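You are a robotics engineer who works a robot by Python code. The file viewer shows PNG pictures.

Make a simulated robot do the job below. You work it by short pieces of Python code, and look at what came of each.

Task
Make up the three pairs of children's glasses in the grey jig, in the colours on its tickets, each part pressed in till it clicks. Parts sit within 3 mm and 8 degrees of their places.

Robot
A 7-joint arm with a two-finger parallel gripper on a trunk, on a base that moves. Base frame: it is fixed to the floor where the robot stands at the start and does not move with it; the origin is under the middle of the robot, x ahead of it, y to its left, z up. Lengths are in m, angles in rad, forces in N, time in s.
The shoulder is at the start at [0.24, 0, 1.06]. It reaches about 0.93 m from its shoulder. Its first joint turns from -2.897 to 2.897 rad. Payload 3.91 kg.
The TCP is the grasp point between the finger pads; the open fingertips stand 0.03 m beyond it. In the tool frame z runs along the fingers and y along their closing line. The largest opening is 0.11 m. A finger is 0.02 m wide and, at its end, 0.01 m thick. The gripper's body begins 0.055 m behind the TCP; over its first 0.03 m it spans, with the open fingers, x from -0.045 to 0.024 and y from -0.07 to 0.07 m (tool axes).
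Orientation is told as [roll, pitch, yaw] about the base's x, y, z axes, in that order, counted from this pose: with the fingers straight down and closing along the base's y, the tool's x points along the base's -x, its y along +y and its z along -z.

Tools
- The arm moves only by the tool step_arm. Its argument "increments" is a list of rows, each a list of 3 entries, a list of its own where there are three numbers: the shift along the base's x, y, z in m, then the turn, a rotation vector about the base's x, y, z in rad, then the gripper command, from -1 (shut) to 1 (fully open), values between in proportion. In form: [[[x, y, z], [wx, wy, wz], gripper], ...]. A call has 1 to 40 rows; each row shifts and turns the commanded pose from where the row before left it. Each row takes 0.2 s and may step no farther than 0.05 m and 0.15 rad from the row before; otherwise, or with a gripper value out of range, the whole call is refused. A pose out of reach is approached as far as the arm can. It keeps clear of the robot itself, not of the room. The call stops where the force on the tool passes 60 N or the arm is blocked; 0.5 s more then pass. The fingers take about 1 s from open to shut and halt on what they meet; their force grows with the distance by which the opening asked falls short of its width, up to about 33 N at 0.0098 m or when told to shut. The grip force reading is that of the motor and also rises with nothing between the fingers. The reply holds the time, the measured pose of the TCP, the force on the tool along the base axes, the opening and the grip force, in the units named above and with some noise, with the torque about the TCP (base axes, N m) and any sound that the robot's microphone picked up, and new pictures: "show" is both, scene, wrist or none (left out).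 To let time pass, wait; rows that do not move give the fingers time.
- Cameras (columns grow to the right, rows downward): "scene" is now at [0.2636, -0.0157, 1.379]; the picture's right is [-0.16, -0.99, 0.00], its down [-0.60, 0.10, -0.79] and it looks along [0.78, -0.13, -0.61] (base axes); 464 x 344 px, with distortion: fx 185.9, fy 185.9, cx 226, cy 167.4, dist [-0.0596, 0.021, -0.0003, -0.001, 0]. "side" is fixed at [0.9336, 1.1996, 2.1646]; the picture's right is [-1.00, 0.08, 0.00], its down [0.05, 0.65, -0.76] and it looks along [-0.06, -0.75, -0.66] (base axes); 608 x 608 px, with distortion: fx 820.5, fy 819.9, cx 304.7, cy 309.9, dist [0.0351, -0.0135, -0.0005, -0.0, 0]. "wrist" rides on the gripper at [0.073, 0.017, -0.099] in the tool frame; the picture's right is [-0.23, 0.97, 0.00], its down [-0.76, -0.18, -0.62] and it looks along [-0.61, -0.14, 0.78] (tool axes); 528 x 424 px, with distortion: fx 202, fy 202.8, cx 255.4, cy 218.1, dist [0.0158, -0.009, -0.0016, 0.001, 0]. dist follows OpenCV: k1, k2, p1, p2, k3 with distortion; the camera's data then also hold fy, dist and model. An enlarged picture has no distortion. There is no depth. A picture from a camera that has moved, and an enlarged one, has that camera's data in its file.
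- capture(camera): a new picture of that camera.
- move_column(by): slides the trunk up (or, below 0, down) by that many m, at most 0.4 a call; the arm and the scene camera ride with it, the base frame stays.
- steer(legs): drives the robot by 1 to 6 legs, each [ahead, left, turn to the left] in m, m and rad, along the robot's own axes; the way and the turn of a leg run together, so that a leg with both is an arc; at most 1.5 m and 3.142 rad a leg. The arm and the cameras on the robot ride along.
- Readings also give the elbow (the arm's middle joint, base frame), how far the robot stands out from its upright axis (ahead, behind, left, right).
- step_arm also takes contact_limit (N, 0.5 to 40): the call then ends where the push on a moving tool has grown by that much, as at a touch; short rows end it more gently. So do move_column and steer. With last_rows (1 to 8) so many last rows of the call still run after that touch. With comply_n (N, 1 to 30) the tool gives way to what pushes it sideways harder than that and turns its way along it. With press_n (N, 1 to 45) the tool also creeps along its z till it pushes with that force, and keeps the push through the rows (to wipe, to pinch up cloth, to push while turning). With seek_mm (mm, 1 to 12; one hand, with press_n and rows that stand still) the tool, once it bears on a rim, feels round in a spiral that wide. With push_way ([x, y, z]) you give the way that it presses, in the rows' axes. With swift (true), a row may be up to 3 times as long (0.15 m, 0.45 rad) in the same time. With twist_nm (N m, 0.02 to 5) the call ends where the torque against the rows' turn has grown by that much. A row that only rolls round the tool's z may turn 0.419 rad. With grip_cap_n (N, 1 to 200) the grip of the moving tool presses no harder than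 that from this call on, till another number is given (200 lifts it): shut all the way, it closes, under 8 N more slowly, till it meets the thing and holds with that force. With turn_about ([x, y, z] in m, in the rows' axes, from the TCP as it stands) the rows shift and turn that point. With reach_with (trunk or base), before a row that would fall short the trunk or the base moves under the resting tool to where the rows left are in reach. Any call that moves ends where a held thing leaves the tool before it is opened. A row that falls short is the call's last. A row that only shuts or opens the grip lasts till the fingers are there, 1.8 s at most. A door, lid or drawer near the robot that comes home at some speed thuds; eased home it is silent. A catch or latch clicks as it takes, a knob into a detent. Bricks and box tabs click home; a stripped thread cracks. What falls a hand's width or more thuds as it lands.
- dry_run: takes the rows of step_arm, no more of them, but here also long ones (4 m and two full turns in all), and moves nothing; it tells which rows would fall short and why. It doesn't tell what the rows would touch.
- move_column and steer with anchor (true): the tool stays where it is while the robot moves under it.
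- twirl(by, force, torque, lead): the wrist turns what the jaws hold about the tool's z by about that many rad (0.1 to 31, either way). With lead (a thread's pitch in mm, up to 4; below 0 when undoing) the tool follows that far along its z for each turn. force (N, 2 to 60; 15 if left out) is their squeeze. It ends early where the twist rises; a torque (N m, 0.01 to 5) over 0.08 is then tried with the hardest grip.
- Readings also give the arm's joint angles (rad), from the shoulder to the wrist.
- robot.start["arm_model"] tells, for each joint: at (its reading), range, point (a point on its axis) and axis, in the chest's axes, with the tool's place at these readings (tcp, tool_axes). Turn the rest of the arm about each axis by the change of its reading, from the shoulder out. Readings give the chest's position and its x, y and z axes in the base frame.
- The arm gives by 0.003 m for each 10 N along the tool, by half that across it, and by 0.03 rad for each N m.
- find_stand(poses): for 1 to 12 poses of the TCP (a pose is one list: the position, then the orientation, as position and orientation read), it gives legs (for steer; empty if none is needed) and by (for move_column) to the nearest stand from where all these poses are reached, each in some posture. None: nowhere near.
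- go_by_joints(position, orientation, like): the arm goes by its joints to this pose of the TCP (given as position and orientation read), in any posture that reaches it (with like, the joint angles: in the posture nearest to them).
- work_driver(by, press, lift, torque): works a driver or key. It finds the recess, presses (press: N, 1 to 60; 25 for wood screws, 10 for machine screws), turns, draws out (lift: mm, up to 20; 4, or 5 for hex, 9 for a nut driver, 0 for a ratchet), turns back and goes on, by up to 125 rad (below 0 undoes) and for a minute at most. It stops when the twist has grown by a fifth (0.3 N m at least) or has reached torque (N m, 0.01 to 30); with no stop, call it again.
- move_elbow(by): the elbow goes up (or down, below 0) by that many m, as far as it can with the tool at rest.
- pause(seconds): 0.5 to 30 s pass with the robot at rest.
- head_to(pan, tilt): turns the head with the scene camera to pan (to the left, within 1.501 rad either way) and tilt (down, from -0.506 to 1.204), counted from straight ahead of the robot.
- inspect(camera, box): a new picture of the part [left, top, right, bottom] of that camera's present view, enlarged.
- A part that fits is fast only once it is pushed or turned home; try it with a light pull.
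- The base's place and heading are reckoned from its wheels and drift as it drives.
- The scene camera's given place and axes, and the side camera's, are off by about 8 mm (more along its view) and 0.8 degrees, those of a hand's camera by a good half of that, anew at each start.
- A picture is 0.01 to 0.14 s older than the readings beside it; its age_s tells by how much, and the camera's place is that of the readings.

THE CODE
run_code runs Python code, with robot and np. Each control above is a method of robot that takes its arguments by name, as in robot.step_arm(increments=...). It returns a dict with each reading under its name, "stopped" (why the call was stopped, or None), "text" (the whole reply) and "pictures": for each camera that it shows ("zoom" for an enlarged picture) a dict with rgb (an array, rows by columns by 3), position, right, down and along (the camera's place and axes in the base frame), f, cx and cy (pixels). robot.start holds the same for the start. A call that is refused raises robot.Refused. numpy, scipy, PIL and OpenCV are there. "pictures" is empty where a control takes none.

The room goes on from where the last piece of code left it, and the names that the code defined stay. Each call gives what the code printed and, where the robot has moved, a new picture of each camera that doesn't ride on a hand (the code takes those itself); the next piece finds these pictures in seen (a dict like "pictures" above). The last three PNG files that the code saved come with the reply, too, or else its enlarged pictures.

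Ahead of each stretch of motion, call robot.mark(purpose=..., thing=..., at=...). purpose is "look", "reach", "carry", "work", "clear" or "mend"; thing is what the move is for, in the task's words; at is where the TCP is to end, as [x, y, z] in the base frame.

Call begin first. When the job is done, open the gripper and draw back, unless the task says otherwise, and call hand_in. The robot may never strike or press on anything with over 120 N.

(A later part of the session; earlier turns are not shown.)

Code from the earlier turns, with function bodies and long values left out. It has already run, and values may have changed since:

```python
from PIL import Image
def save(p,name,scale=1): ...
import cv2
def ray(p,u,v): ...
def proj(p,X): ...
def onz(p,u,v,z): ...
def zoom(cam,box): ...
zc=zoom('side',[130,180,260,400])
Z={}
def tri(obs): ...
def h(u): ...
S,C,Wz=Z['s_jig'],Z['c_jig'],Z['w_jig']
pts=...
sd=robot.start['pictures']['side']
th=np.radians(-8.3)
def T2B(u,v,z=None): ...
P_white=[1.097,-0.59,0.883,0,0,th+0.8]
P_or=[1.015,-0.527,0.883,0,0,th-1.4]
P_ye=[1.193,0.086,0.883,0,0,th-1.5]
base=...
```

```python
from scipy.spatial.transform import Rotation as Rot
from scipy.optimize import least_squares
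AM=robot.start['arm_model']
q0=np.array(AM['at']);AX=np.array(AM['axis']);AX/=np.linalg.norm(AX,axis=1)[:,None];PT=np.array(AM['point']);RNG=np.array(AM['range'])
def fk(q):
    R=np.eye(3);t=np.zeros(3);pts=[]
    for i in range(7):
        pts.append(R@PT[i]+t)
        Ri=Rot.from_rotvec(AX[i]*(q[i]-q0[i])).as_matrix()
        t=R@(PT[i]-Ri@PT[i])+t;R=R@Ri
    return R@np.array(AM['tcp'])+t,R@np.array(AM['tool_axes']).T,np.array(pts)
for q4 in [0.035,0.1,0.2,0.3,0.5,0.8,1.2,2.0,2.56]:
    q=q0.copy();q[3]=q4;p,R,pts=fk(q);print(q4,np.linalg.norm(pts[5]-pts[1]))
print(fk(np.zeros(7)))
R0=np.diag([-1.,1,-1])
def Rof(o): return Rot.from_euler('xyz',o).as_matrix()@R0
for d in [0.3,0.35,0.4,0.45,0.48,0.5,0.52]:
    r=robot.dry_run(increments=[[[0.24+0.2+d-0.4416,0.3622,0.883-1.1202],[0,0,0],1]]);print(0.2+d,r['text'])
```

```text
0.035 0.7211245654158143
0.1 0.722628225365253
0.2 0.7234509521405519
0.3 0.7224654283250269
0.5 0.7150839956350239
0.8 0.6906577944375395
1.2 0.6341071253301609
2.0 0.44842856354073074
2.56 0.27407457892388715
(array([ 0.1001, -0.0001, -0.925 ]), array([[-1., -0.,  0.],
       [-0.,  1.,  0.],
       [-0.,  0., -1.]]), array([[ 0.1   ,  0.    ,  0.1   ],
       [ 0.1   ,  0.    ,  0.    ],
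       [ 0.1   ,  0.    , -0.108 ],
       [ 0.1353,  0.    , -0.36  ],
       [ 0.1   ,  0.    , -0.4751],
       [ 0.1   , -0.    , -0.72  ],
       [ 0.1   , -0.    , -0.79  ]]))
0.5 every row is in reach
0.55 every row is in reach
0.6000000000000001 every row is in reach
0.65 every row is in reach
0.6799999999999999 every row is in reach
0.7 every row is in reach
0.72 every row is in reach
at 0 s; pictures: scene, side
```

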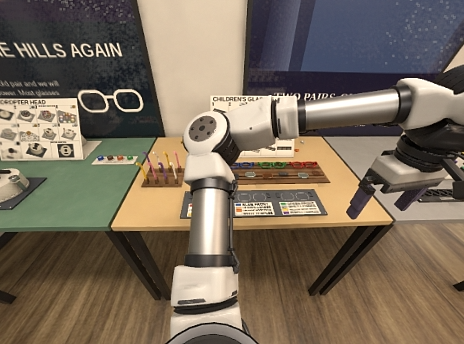

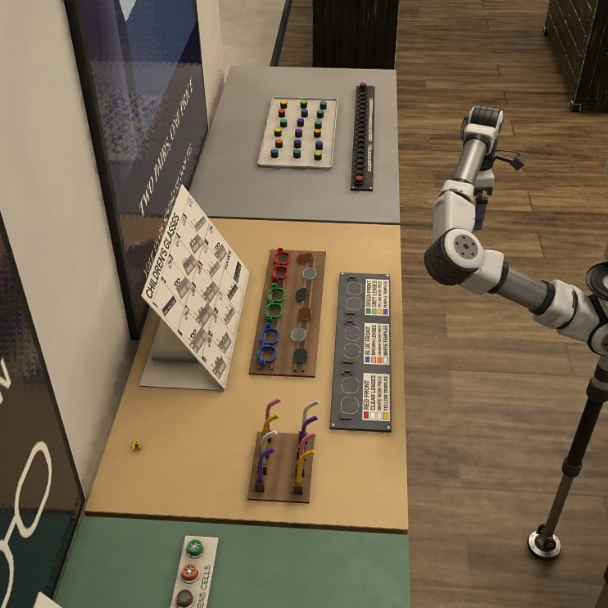

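```python
REF={}
for name,b in dict(rackA=[245,240,335,330],rackB=[240,295,330,385],jigA=[320,265,410,355],jigB=[315,345,405,435],tem=[235,392,345,502]).items():
    REF[name]=zoom('side',b)
def B2T(p):
    p=np.asarray(p,float);o=p.copy()
    o[...,0]=p[...,0]*np.cos(th)+p[...,1]*np.sin(th);o[...,1]=-p[...,0]*np.sin(th)+p[...,1]*np.cos(th);return o
cn=Z['c_nose']
for n,(u,v,z) in dict(cardBR=(338,320,0.85),o_ring=(426,179,0.86),o_l1=(362,172,0.86),o_l2=(378,195,0.86),w_ring=(492,24,0.86),w_l1=(529,50,0.86),w_l2=(548,35,0.86)).items():
    print(n,B2T(onz(cn,h(u),h(v),z)))
sh=T2B(0.50,-0.28)
robot.mark(purpose='reach',thing='red front',at=[0.4416+sh[0]-0.24,-0.3622+sh[1],1.12])
r=robot.steer(legs=[[sh[0]-0.24,sh[1],0]]);print(r['text'])
```

```text
cardBR [ 1.027  -0.3351  0.85  ]
o_ring [ 1.084  -0.3765  0.86  ]
o_l1 [ 1.0882 -0.3591  0.86  ]
o_l2 [ 1.0757 -0.3597  0.86  ]
w_ring [ 1.1739 -0.4273  0.86  ]
w_l1 [ 1.1576 -0.4331  0.86  ]
w_l2 [ 1.1667 -0.4423  0.86  ]
t: 3.3
position: [0.6585, -0.7151, 1.1218]
orientation: [0.002, -0.001, 0.009]
wrist_force: [-0.9, 0.6, -0.6]
moment: [0.0, 0.03, 0.03]
grip_width: 0.1098
finger_force: 0.0
joint angles: [0.031, 1.974, 1.148, 1.834, 1.054, 1.834, 1.119]
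elbow: [0.7794, -0.3898, 1.2144]
trunk travel left (down, up): [-0.575, 0.107]
robot x, y, heading: [0.2149, -0.3532, 0.007]
stands out: [0.639, 0.34, 0.34, 0.434]
chest position: [0.3543, -0.3524, 1.0604]
chest axes: [[1.0, 0.0087, 0.0002], [-0.0087, 1.0, -0.0005], [-0.0002, 0.0005, 1.0]]
head pan, tilt: [-0.166, 0.656]
at 3 s; pictures: scene, side, 046_zoom.png, 047_zoom.png, 048_zoom.png
```

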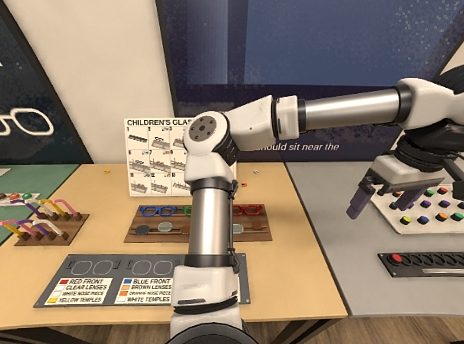

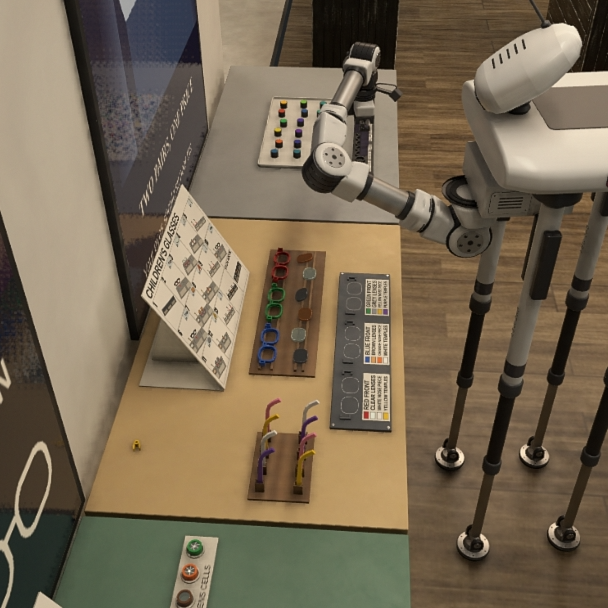

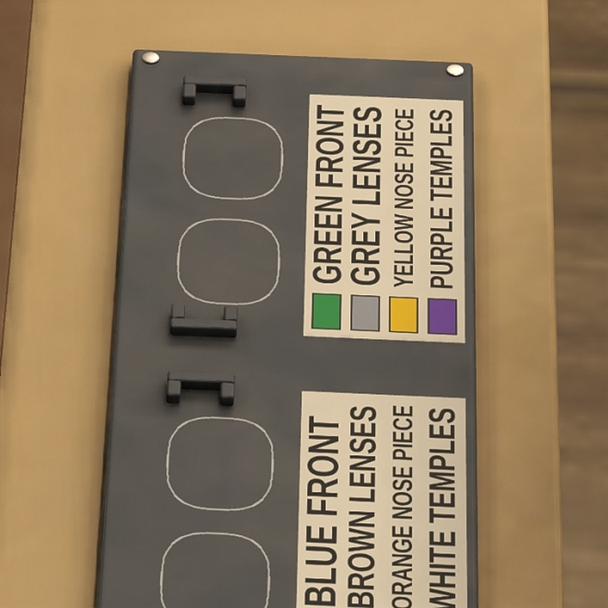

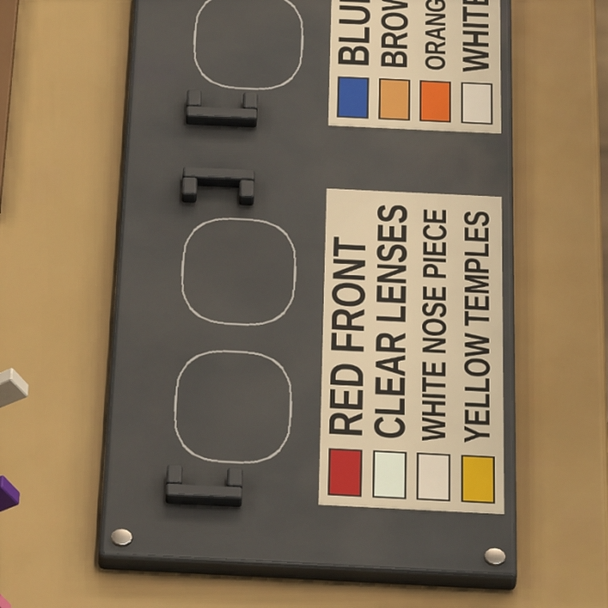

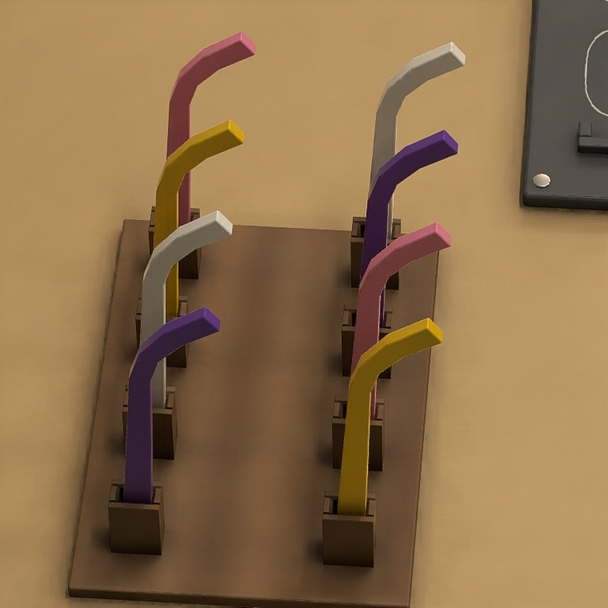

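```python
for i in range(5):
    r=robot.capture(camera='wrist');w=r['pictures']['wrist']
    print([k for k in r.keys()] if i==0 else '',r.get('position'),r.get('orientation'),w['position'],w['along'],r.get('t'))
print(r['text'])
save(w,'c.png',2)
save(zoom('scene',[122,115,200,200]),'a.png',2)
save(zoom('scene',[215,160,295,245]),'b.png',2)
```

```text
['stopped', 'text', 'taken', 'pictures'] None None [ 0.5858 -0.6972  1.2187] [ 0.6072 -0.1369 -0.7827] None
 None None [ 0.5858 -0.6972  1.2187] [ 0.6072 -0.1369 -0.7827] None
 None None [ 0.5858 -0.6972  1.2187] [ 0.6072 -0.1369 -0.7827] None
 None None [ 0.5858 -0.6972  1.2187] [ 0.6072 -0.1369 -0.7827] None
 None None [ 0.5858 -0.6972  1.2187] [ 0.6072 -0.1369 -0.7827] None
taken
at 3 s; pictures: c.png, a.png, b.png
```

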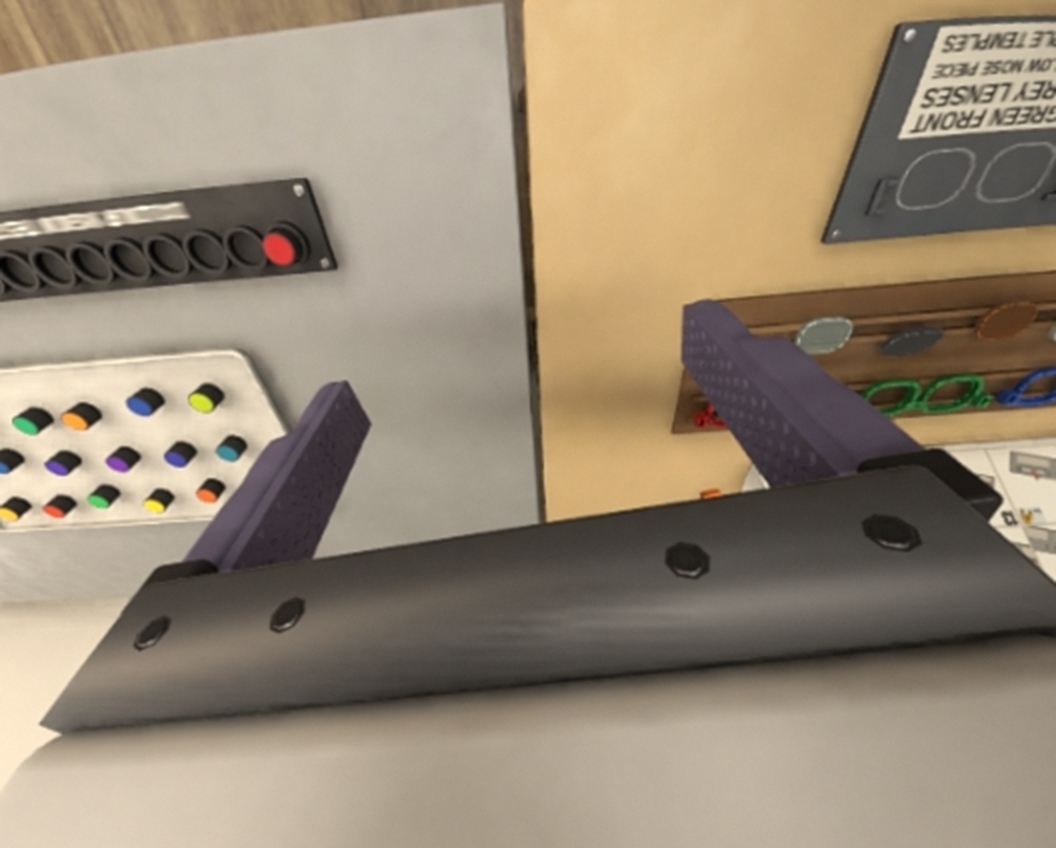

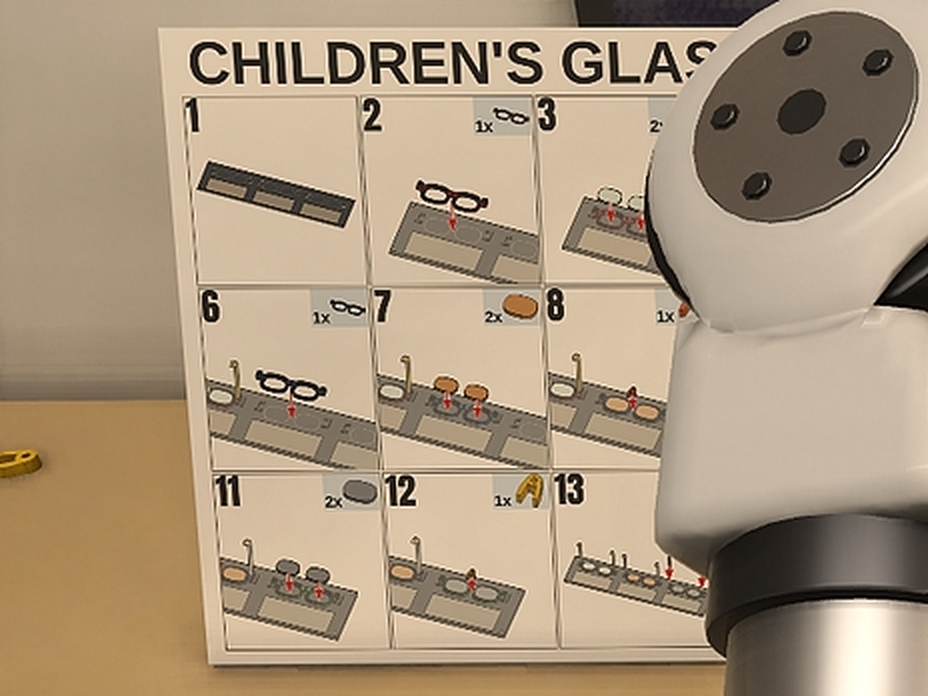

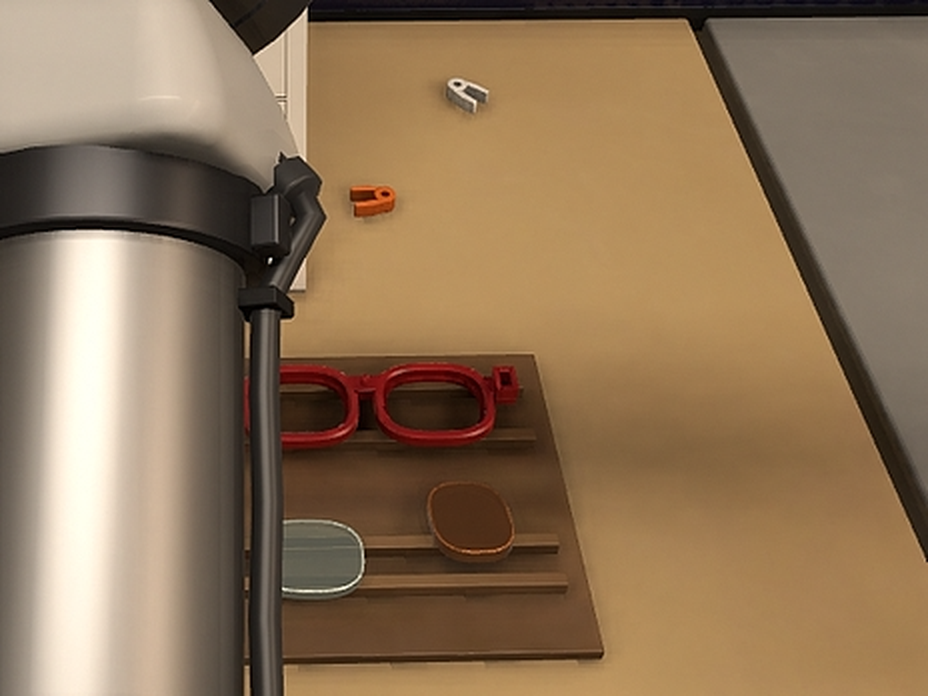

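```python
from PIL import ImageDraw
def T2Bv(p):
    p=np.asarray(p,float);o=p.copy()
    o[...,0]=p[...,0]*np.cos(th)-p[...,1]*np.sin(th);o[...,1]=p[...,0]*np.sin(th)+p[...,1]*np.cos(th);return o
def ortho(ps,uc,vc,z,du,dv,res=0.0001,grid=0.005,name=None,marks=None):
    """top view in table coords: up=+u, left=+v"""
    if isinstance(ps,dict): ps=[ps]
    Hh,Ww=int(round(du/res)),int(round(dv/res))
    U=uc+du/2-(np.arange(Hh)+0.5)*res;V=vc+dv/2-(np.arange(Ww)+0.5)*res
    G=np.stack(np.broadcast_arrays(U[:,None],V[None,:],np.full((1,1),z)),-1)
    X=T2Bv(G).reshape(-1,3)
    out=np.zeros((Hh,Ww,3),np.uint8);done=np.zeros((Hh,Ww),bool)
    for p in ps:
        uv=proj(p,X).reshape(Hh,Ww,2).astype(np.float32)
        im=cv2.remap(p['rgb'],uv[...,0],uv[...,1],cv2.INTER_CUBIC)
        ok=(uv[...,0]>1)&(uv[...,1]>1)&(uv[...,0]<p['rgb'].shape[1]-2)&(uv[...,1]<p['rgb'].shape[0]-2)&~done
        out[ok]=im[ok];done|=ok
    if name:
        I=Image.fromarray(out);d=ImageDraw.Draw(I,'RGBA')
        if grid:
            for k in range(int(np.ceil((uc-du/2)/grid)),int(np.floor((uc+du/2)/grid))+1):
                y=(uc+du/2-k*grid)/res-0.5;d.line([(0,y),(Ww,y)],fill=(255,255,255,70 if k%2==0 else 30))
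                if k%2==0:d.text((2,y),'%d'%round(k*grid*1000),fill=(255,255,0,255))
            for k in range(int(np.ceil((vc-dv/2)/grid)),int(np.floor((vc+dv/2)/grid))+1):
                x=(vc+dv/2-k*grid)/res-0.5;d.line([(x,0),(x,Hh)],fill=(255,255,255,70 if k%2==0 else 30))
                if k%2==0:d.text((x+2,2),'%d'%round(k*grid*1000),fill=(255,255,0,255))
        for m in (marks or []):
            m=np.atleast_2d(m);xy=[((vc+dv/2-b)/res-0.5,(uc+du/2-a)/res-0.5) for a,b in m[:,:2]]
            if len(xy)==1: x,y=xy[0];d.line([(x-6,y),(x+6,y)],fill=(0,255,255,255));d.line([(x,y-6),(x,y+6)],fill=(0,255,255,255))
            else: d.line(xy,fill=(0,255,255,200))
        I.save(name)
    return out
ortho([REF['rackB']],0.90,-0.045,0.873,0.13,0.16,name='a.png')
ortho([REF['jigB']],0.75,0.085,0.858,0.08,0.18,name='b.png')
Z['fL']=zoom('wrist',[130,170,218,240]);Z['fR']=zoom('wrist',[320,135,408,205])
im=np.concatenate([Z['fL']['rgb'],Z['fR']['rgb']],1);Image.fromarray(im).resize((im.shape[1]*2,im.shape[0]*2),Image.LANCZOS).save('c.png');print(im.shape,Z['fL']['f'])
```

```text
(425, 1056, 3) 1215.5
at 3 s; pictures: a.png, b.png
```

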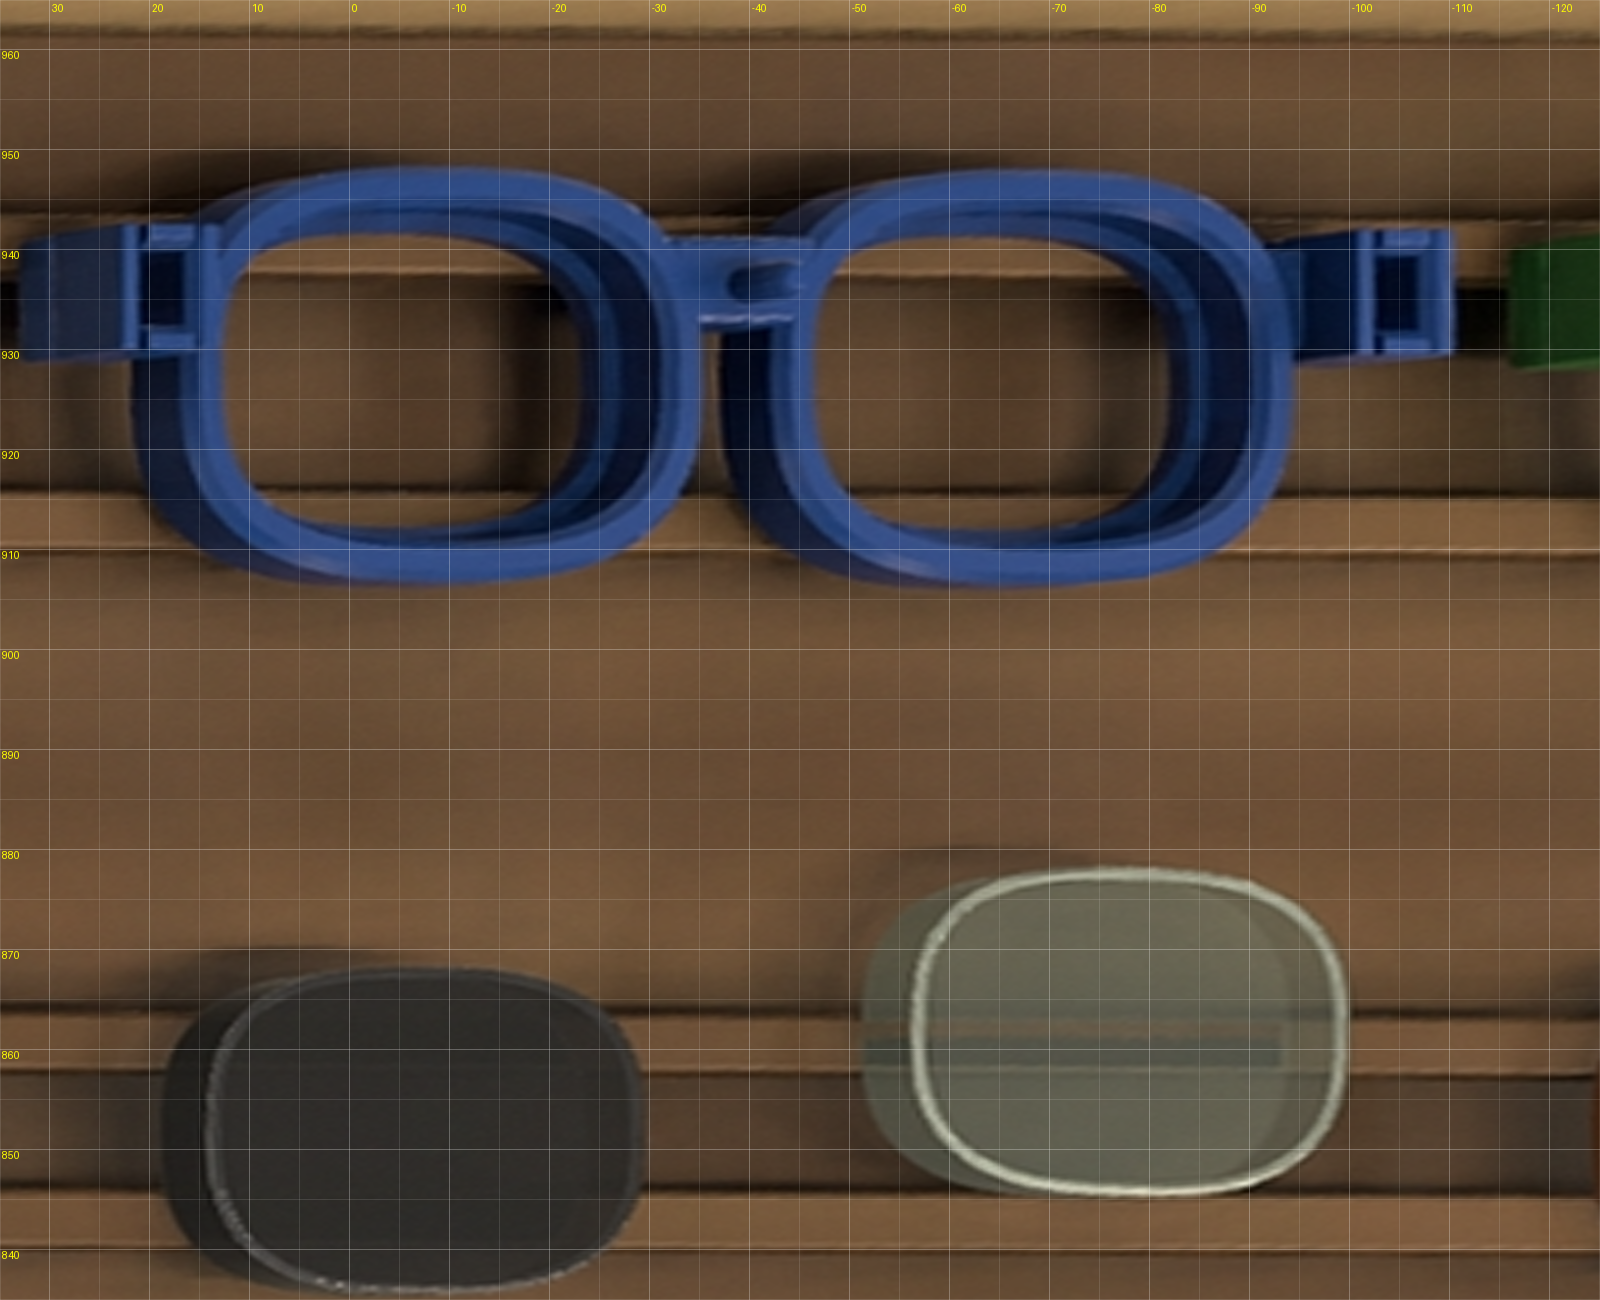

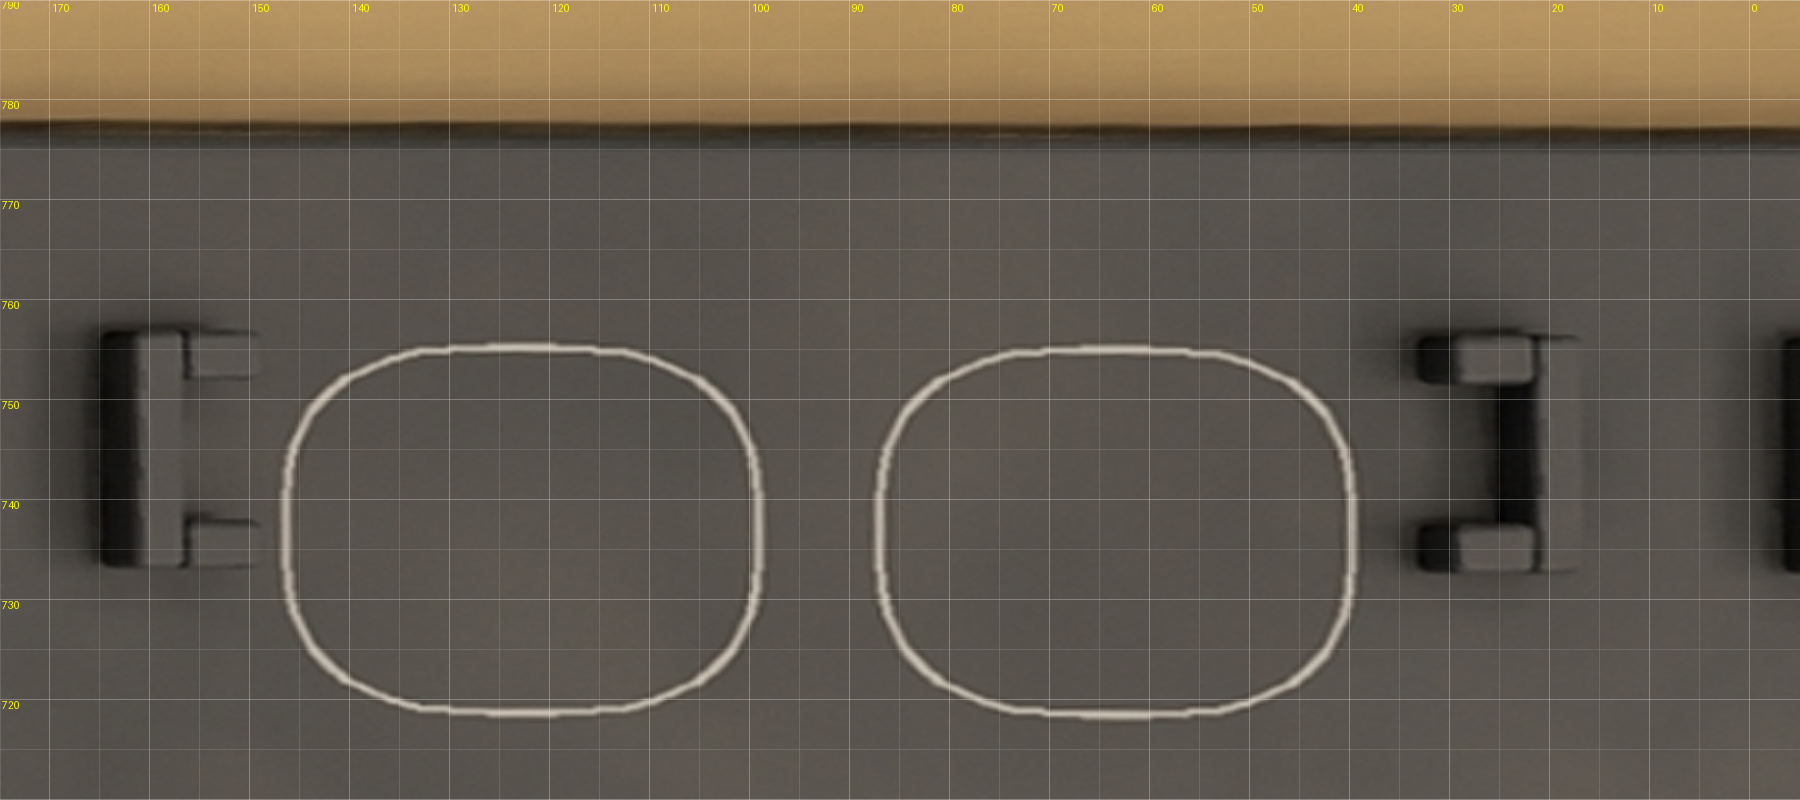

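```python
save(Z['fL'],'a.png',2);save(Z['fR'],'b.png',2)
w0=robot.start['pictures'].get('wrist'); print(robot.start['pictures'].keys())
print({k:v for k,v in Z['w_jig'].items() if k!='rgb'})
```

```text
dict_keys(['scene', 'wrist', 'side'])
{'position': array([ 0.3683, -0.3465,  1.219 ]), 'right': array([ 0.2285,  0.9735, -0.0001]), 'down': array([ 0.7614, -0.1787,  0.6231]), 'along': array([ 0.6066, -0.1425, -0.7821]), 'f': 862.5, 'cx': 159.3, 'cy': 204.2, 'age_s': 0.083}
at 3 s; pictures: a.png, b.png
```

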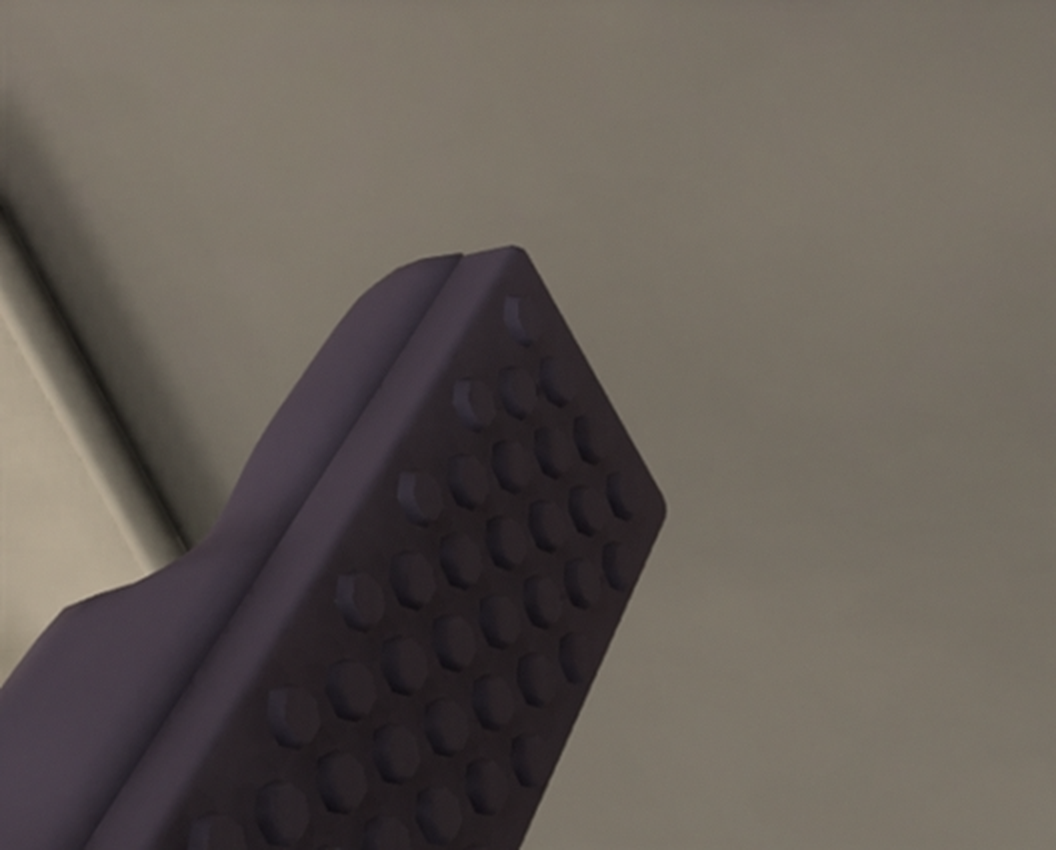

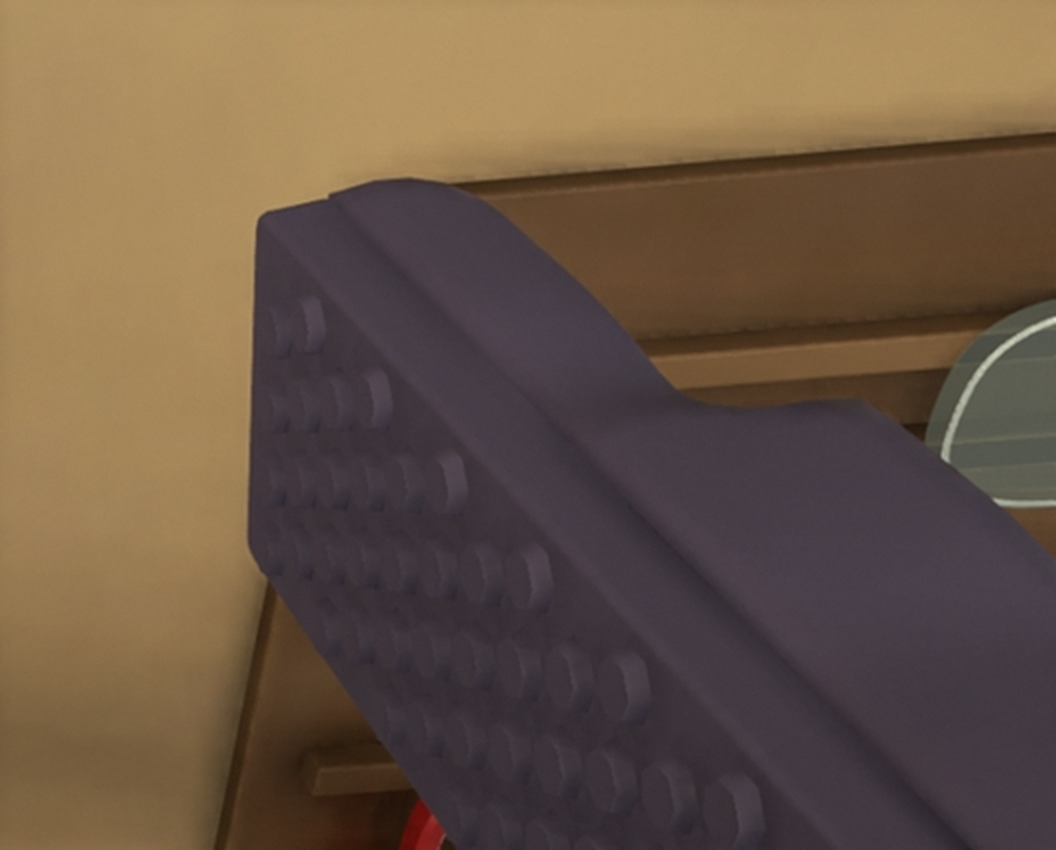

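```python
def camR(p):
    M=np.stack([p['right'],p['down'],p['along']],1).astype(float);U,_,Vt=np.linalg.svd(M);return U@Vt
RC=R0.T@camR(Z['w_jig']); CC=np.array([0.0730,0.0171,-0.099])
def toolpose(p):
    R=camR(p)@RC.T; return np.array(p['position'])-R@CC,R
def pose():
    return toolpose(robot.capture(camera='wrist')['pictures']['wrist'])
def eul(R): return Rot.from_matrix(R@R0.T).as_euler('xyz')
RT=Rot.from_euler('z',th).as_matrix()
def Rtab(yaw=0,roll=0,pitch=0): return RT@Rof([roll,pitch,yaw])
def G(w): return float(np.clip(w/0.11*2-1,-1,1))
ST={'g':1.0}
def path_rows(wps,g=None,vmax=0.04,wmax=0.12,blend=0.03,gspan=(0,1),start=None):
    """wps: list of (pos_base,R or None). Rounded corners, eased ends."""
    p,R=start or pose();P=[p];Rs=[R]
    for q,Q in wps: P.append(np.array(q,float));Rs.append(Rs[-1] if Q is None else Q)
    P=np.array(P);rv=[np.zeros(3)]
    for i in range(1,len(P)): rv.append(Rot.from_matrix(Rs[i]@R.T).as_rotvec())
    X=np.hstack([P,np.array(rv)*vmax/wmax])
    pts=[X[0]]
    for i in range(1,len(X)-1):
        a,b=X[i-1]-X[i],X[i+1]-X[i];la,lb=np.linalg.norm(a),np.linalg.norm(b);d=min(blend,la*.45,lb*.45)
        for t in np.linspace(0,1,9): pts.append(X[i]+(1-t)**2*a/la*d+t*t*b/lb*d)
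    pts.append(X[-1]);pts=np.array(pts)
    dl=np.diff(pts,axis=0);s=np.r_[0,np.cumsum(np.maximum(np.linalg.norm(dl[:,:3],axis=1),np.linalg.norm(dl[:,3:],axis=1)))]
    L=s[-1];n=max(1,int(np.ceil(L/vmax)))
    wts=np.ones(n) if L<0.3*vmax else (np.r_[0.6,np.ones(n-1),0.4] if n<3 else np.r_[0.4,0.8,np.ones(n-2),0.6,0.25])
    cs=np.r_[0,np.cumsum(wts)]/wts.sum()*L
    Y=np.stack([np.interp(cs,s,pts[:,k]) for k in range(6)],1)
    g0=ST['g'];g=g0 if g is None else g;rows=[]
    for i in range(1,len(Y)):
        dR=(Rot.from_rotvec(Y[i,3:]*wmax/vmax)*Rot.from_rotvec(Y[i-1,3:]*wmax/vmax).inv()).as_rotvec()
        f=i/(len(Y)-1);gi=g if f>gspan[0] else g0
        rows.append([(Y[i,:3]-Y[i-1,:3]).tolist(),dR.tolist(),gi])
    return rows
def report(r):
    p,R=pose()
    print('TCP(tab)',B2T(p)*1000,'rpy',np.degrees(Rot.from_matrix(RT.T@R@R0.T).as_euler('xyz')),'F',r['wrist_force'],'M',r['moment'],'w',r['grip_width'],'ff',r['finger_force'],'t',r['t'],'STOP:',r['stopped'])
    for l in r['text'].split('\n'):
        if l.split(':')[0] not in ('t','position','orientation','wrist_force','moment','grip_width','finger_force','joint angles','elbow','trunk travel left (down, up)','robot x, y, heading','stands out','chest position','chest axes','head pan, tilt'): print('  >>',l)
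def step(rows,**kw):
    r=robot.step_arm(increments=rows,**kw);ST['g']=rows[-1][2];ST['r']=r;report(r);return r
def go(wps,g=None,kw={},**k):
    return step(path_rows([(T2Bv(p),R) for p,R in wps],g,**k),**kw)
def mark(purpose,thing,pt): robot.mark(purpose=purpose,thing=thing,at=[float(x) for x in T2Bv(pt)])
CAL=np.zeros(6)
def fix(p,cal=None):
    """wrist picture with the mount correction applied"""
    cal=CAL if cal is None else cal
    t,R=toolpose(p);Rc=R@Rot.from_rotvec(cal[3:]).as_matrix()@RC
    q=dict(p);q.update(position=t+R@(CC+cal[:3]),right=Rc[:,0],down=Rc[:,1],along=Rc[:,2],tool=(t,R));return q
def wz(pt,half=44):
    """enlarged wrist picture round a table point"""
    w=fix(robot.capture(camera='wrist')['pictures']['wrist']);u,v=proj(w,T2Bv(pt))[0]
    hw,hh=half,half*424/528
    u=np.clip(u,hw,528-hw);v=np.clip(v,hh,424-hh)
    return zoom('wrist',[int(u-hw),int(v-hh),int(u-hw)+int(2*hw),int(v-hh)+int(2*hh)])
FING=[(Z['fL'],h(521),h(243),[0.01,-0.055,0.03]),(Z['fL'],h(671),h(508),[-0.01,-0.055,0.03]),(Z['fR'],h(258),h(214),[0.01,0.055,0.03]),(Z['fR'],h(247),h(548),[-0.01,0.055,0.03])]
for p,u,v,X in FING:
    t,R=toolpose(p);print(u,v,proj(p,t+R@np.array(X)))
Z['w1']=zoom('wrist',[400,0,528,130])
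tgt=[0.90,-0.342,0.99]
mark('reach','red front',tgt)
r=go([(tgt,Rtab())],g=G(0.04));print(r['joint angles'],r['elbow'])
w=robot.capture(camera='wrist')['pictures']['wrist'];save(w,'a.png',2)
```

```text
260.25 121.25 [[298.8795 131.5965]]
335.25 253.75 [[367.3703 258.1326]]
128.75 106.75 [[ 80.7845 141.5529]]
123.25 273.75 [[ 80.067  299.2176]]
TCP(tab) [ 900.5454 -341.6884  990.8842] rpy [-0.006  -0.2211  0.0943] F [-0.1, 0.1, 1.0] M [-0.02, -0.03, -0.02] w 0.0397 ff 0.1 t 6.0 STOP: None
  >> joints allow a turn about the tool's z of: [1.047, -5.061]
[-0.77, 1.768, 1.306, 2.077, 1.271, 1.7, 1.941] [0.7293, -0.1295, 1.1368]
at 6 s; pictures: scene, side, a.png
```

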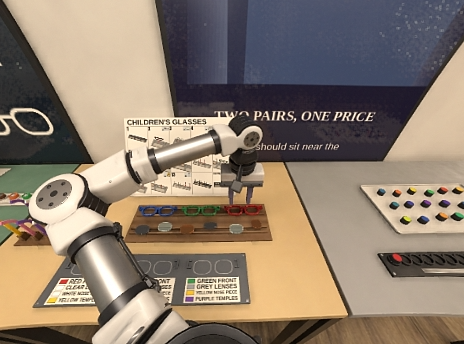

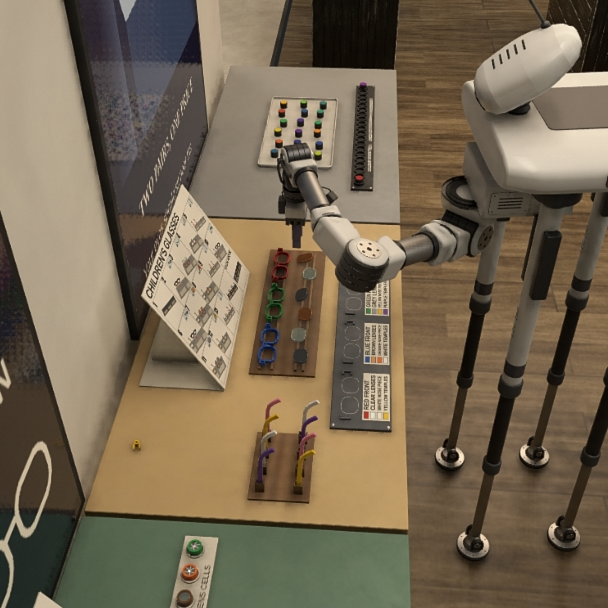

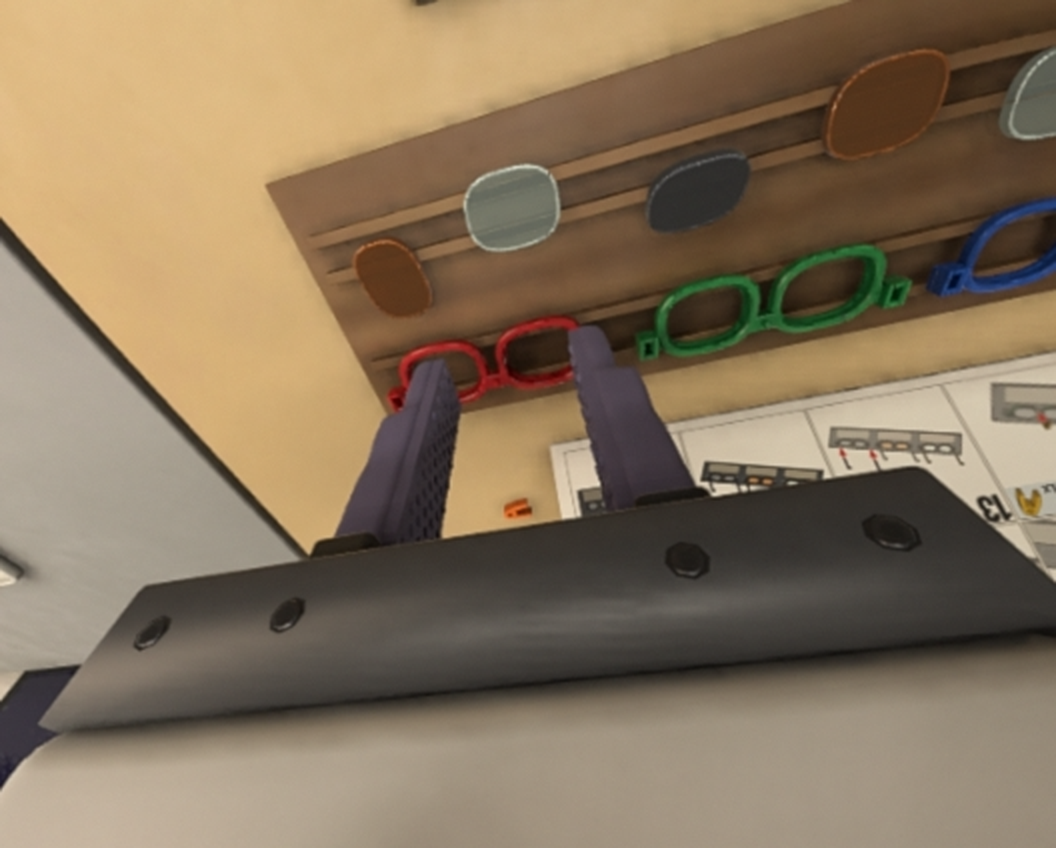

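```python
import time
def mosaic(box=(88,0,440,284),k=6,cam='wrist'):
    """one sharp undistorted picture out of enlarged tiles"""
    w=robot.capture(camera=cam)['pictures'][cam];Hh,Ww=w['rgb'].shape[:2]
    tw,thh=Ww/k,Hh/k;x0,y0,x1,y1=box
    nx=max(1,int(np.ceil((x1-x0-4)/(tw-4))));ny=max(1,int(np.ceil((y1-y0-4)/(thh-4))))
    f=w['f']*k;cx=(w['cx']-x0)*k;cy=(w['cy']-y0)*k;OW,OH=int((x1-x0)*k),int((y1-y0)*k)
    acc=np.zeros((OH,OW,3),np.float32);wt=np.zeros((OH,OW),np.float32)
    for yy in (np.linspace(y0,y1-thh,ny) if ny>1 else [(y0+y1-thh)/2]):
        for xx in (np.linspace(x0,x1-tw,nx) if nx>1 else [(x0+x1-tw)/2]):
            xx=float(np.clip(xx,0,Ww-tw));y2=float(np.clip(yy,0,Hh-thh))
            z=zoom(cam,[int(xx),int(y2),int(xx)+int(tw),int(y2)+int(thh)]);s=f/z['f']
            M=np.array([[s,0,cx-s*z['cx']],[0,s,cy-s*z['cy']]])
            im=cv2.warpAffine(z['rgb'].astype(np.float32),M,(OW,OH),flags=cv2.INTER_CUBIC)
            hh,ww=z['rgb'].shape[:2];m=np.minimum.outer(np.minimum(np.arange(hh),np.arange(hh)[::-1]),np.minimum(np.arange(ww),np.arange(ww)[::-1])).astype(np.float32)
            m=cv2.warpAffine(np.clip(m-2,0,20),M,(OW,OH))
            if wt.max()>0:
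                ov=(m>1)&(wt>1)
                if ov.sum()>200: im*=np.median((acc[ov]/wt[ov][:,None]).mean(1)/np.maximum(im[ov].mean(1),1))
            acc+=im*m[...,None];wt+=m
    out={k_:z[k_] for k_ in ('position','right','down','along')};out.update(f=f,cx=cx,cy=cy,rgb=np.clip(acc/np.maximum(wt,1e-6)[...,None],0,255).astype(np.uint8))
    return out
t0=time.time();M1=mosaic((120,50,400,265));print(time.time()-t0,M1['rgb'].shape);save(M1,'a.png')
```

```text
13.011120557785034 (1290, 1680, 3)
at 6 s; pictures: a.png
```

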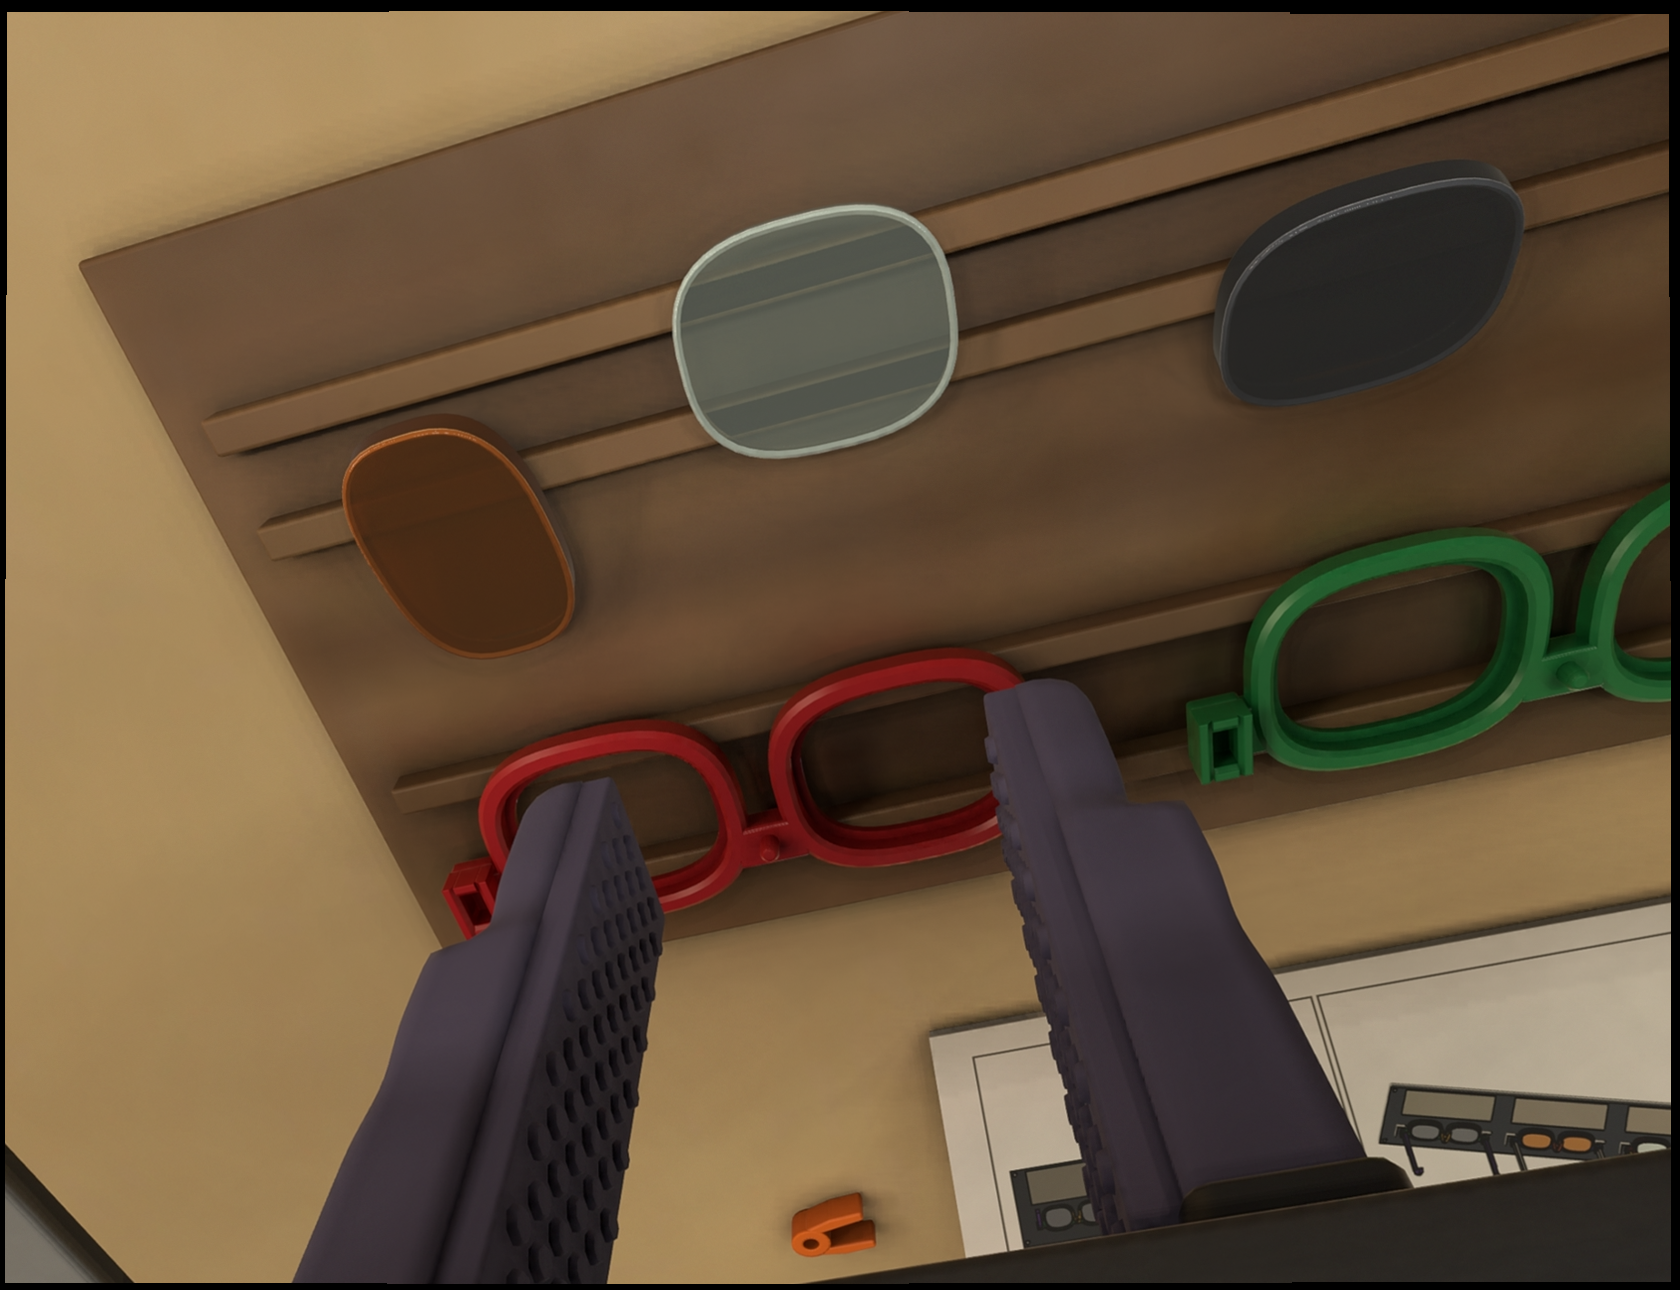

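```python
FING=[(Z['fL'],h(521),h(243),[0.01,-0.055,0.03]),(Z['fL'],h(671),h(508),[-0.01,-0.055,0.03]),(Z['fR'],h(258),h(214),[0.01,0.055,0.03]),(Z['fR'],h(247),h(548),[-0.01,0.055,0.03]),
(M1,612,777,[0.01,-0.02,0.03]),(M1,666,920,[-0.01,-0.02,0.03]),(M1,983,692,[0.01,0.02,0.03])]
def fres(cal,dy,wx):
    o=[]
    for p,u,v,X in FING:
        q=fix(p,cal);t,R=q['tool'];X=np.array(X);X=X+[np.sign(X[0])*wx,np.sign(X[1])*dy,0]
        o+=list(proj(q,t+R@X)[0]-[u,v])
    return np.array(o)
def f(x): return np.r_[fres(x[:6],x[6],x[7])/1.5,x[:3]/0.005,x[3:6]/0.007,x[6]/0.001,x[7]/0.0005]
s=least_squares(f,np.zeros(8),x_scale=1e-3);print(s.x*1000,fres(s.x[:6],*s.x[6:]))
CAL=s.x[:6].copy()
q=fix(M1)
for z in (0.865,0.872): print(z,B2T(onz(q,770,851,z))*1000,B2T(onz(q,1225,745,z))*1000)
ortho(q,0.90,-0.33,0.872,0.13,0.18,res=0.00012,name='a.png');
```

```text
[-6.5123 -2.1835  8.0094 -5.2107 -1.2206  2.1971  0.699  -0.2311] [ 0.3483  0.2755  0.3982  0.7877 -0.4152 -1.0127  0.5009  1.0462 -0.3785 -1.0336 -0.6174 -1.7348  0.1927  1.6516]
0.865 [ 960.4039 -364.3853  865.    ] [ 957.7905 -271.8334  865.    ]
0.872 [ 956.3088 -363.1731  872.    ] [ 953.7799 -273.612   872.    ]
at 6 s; pictures: a.png
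```

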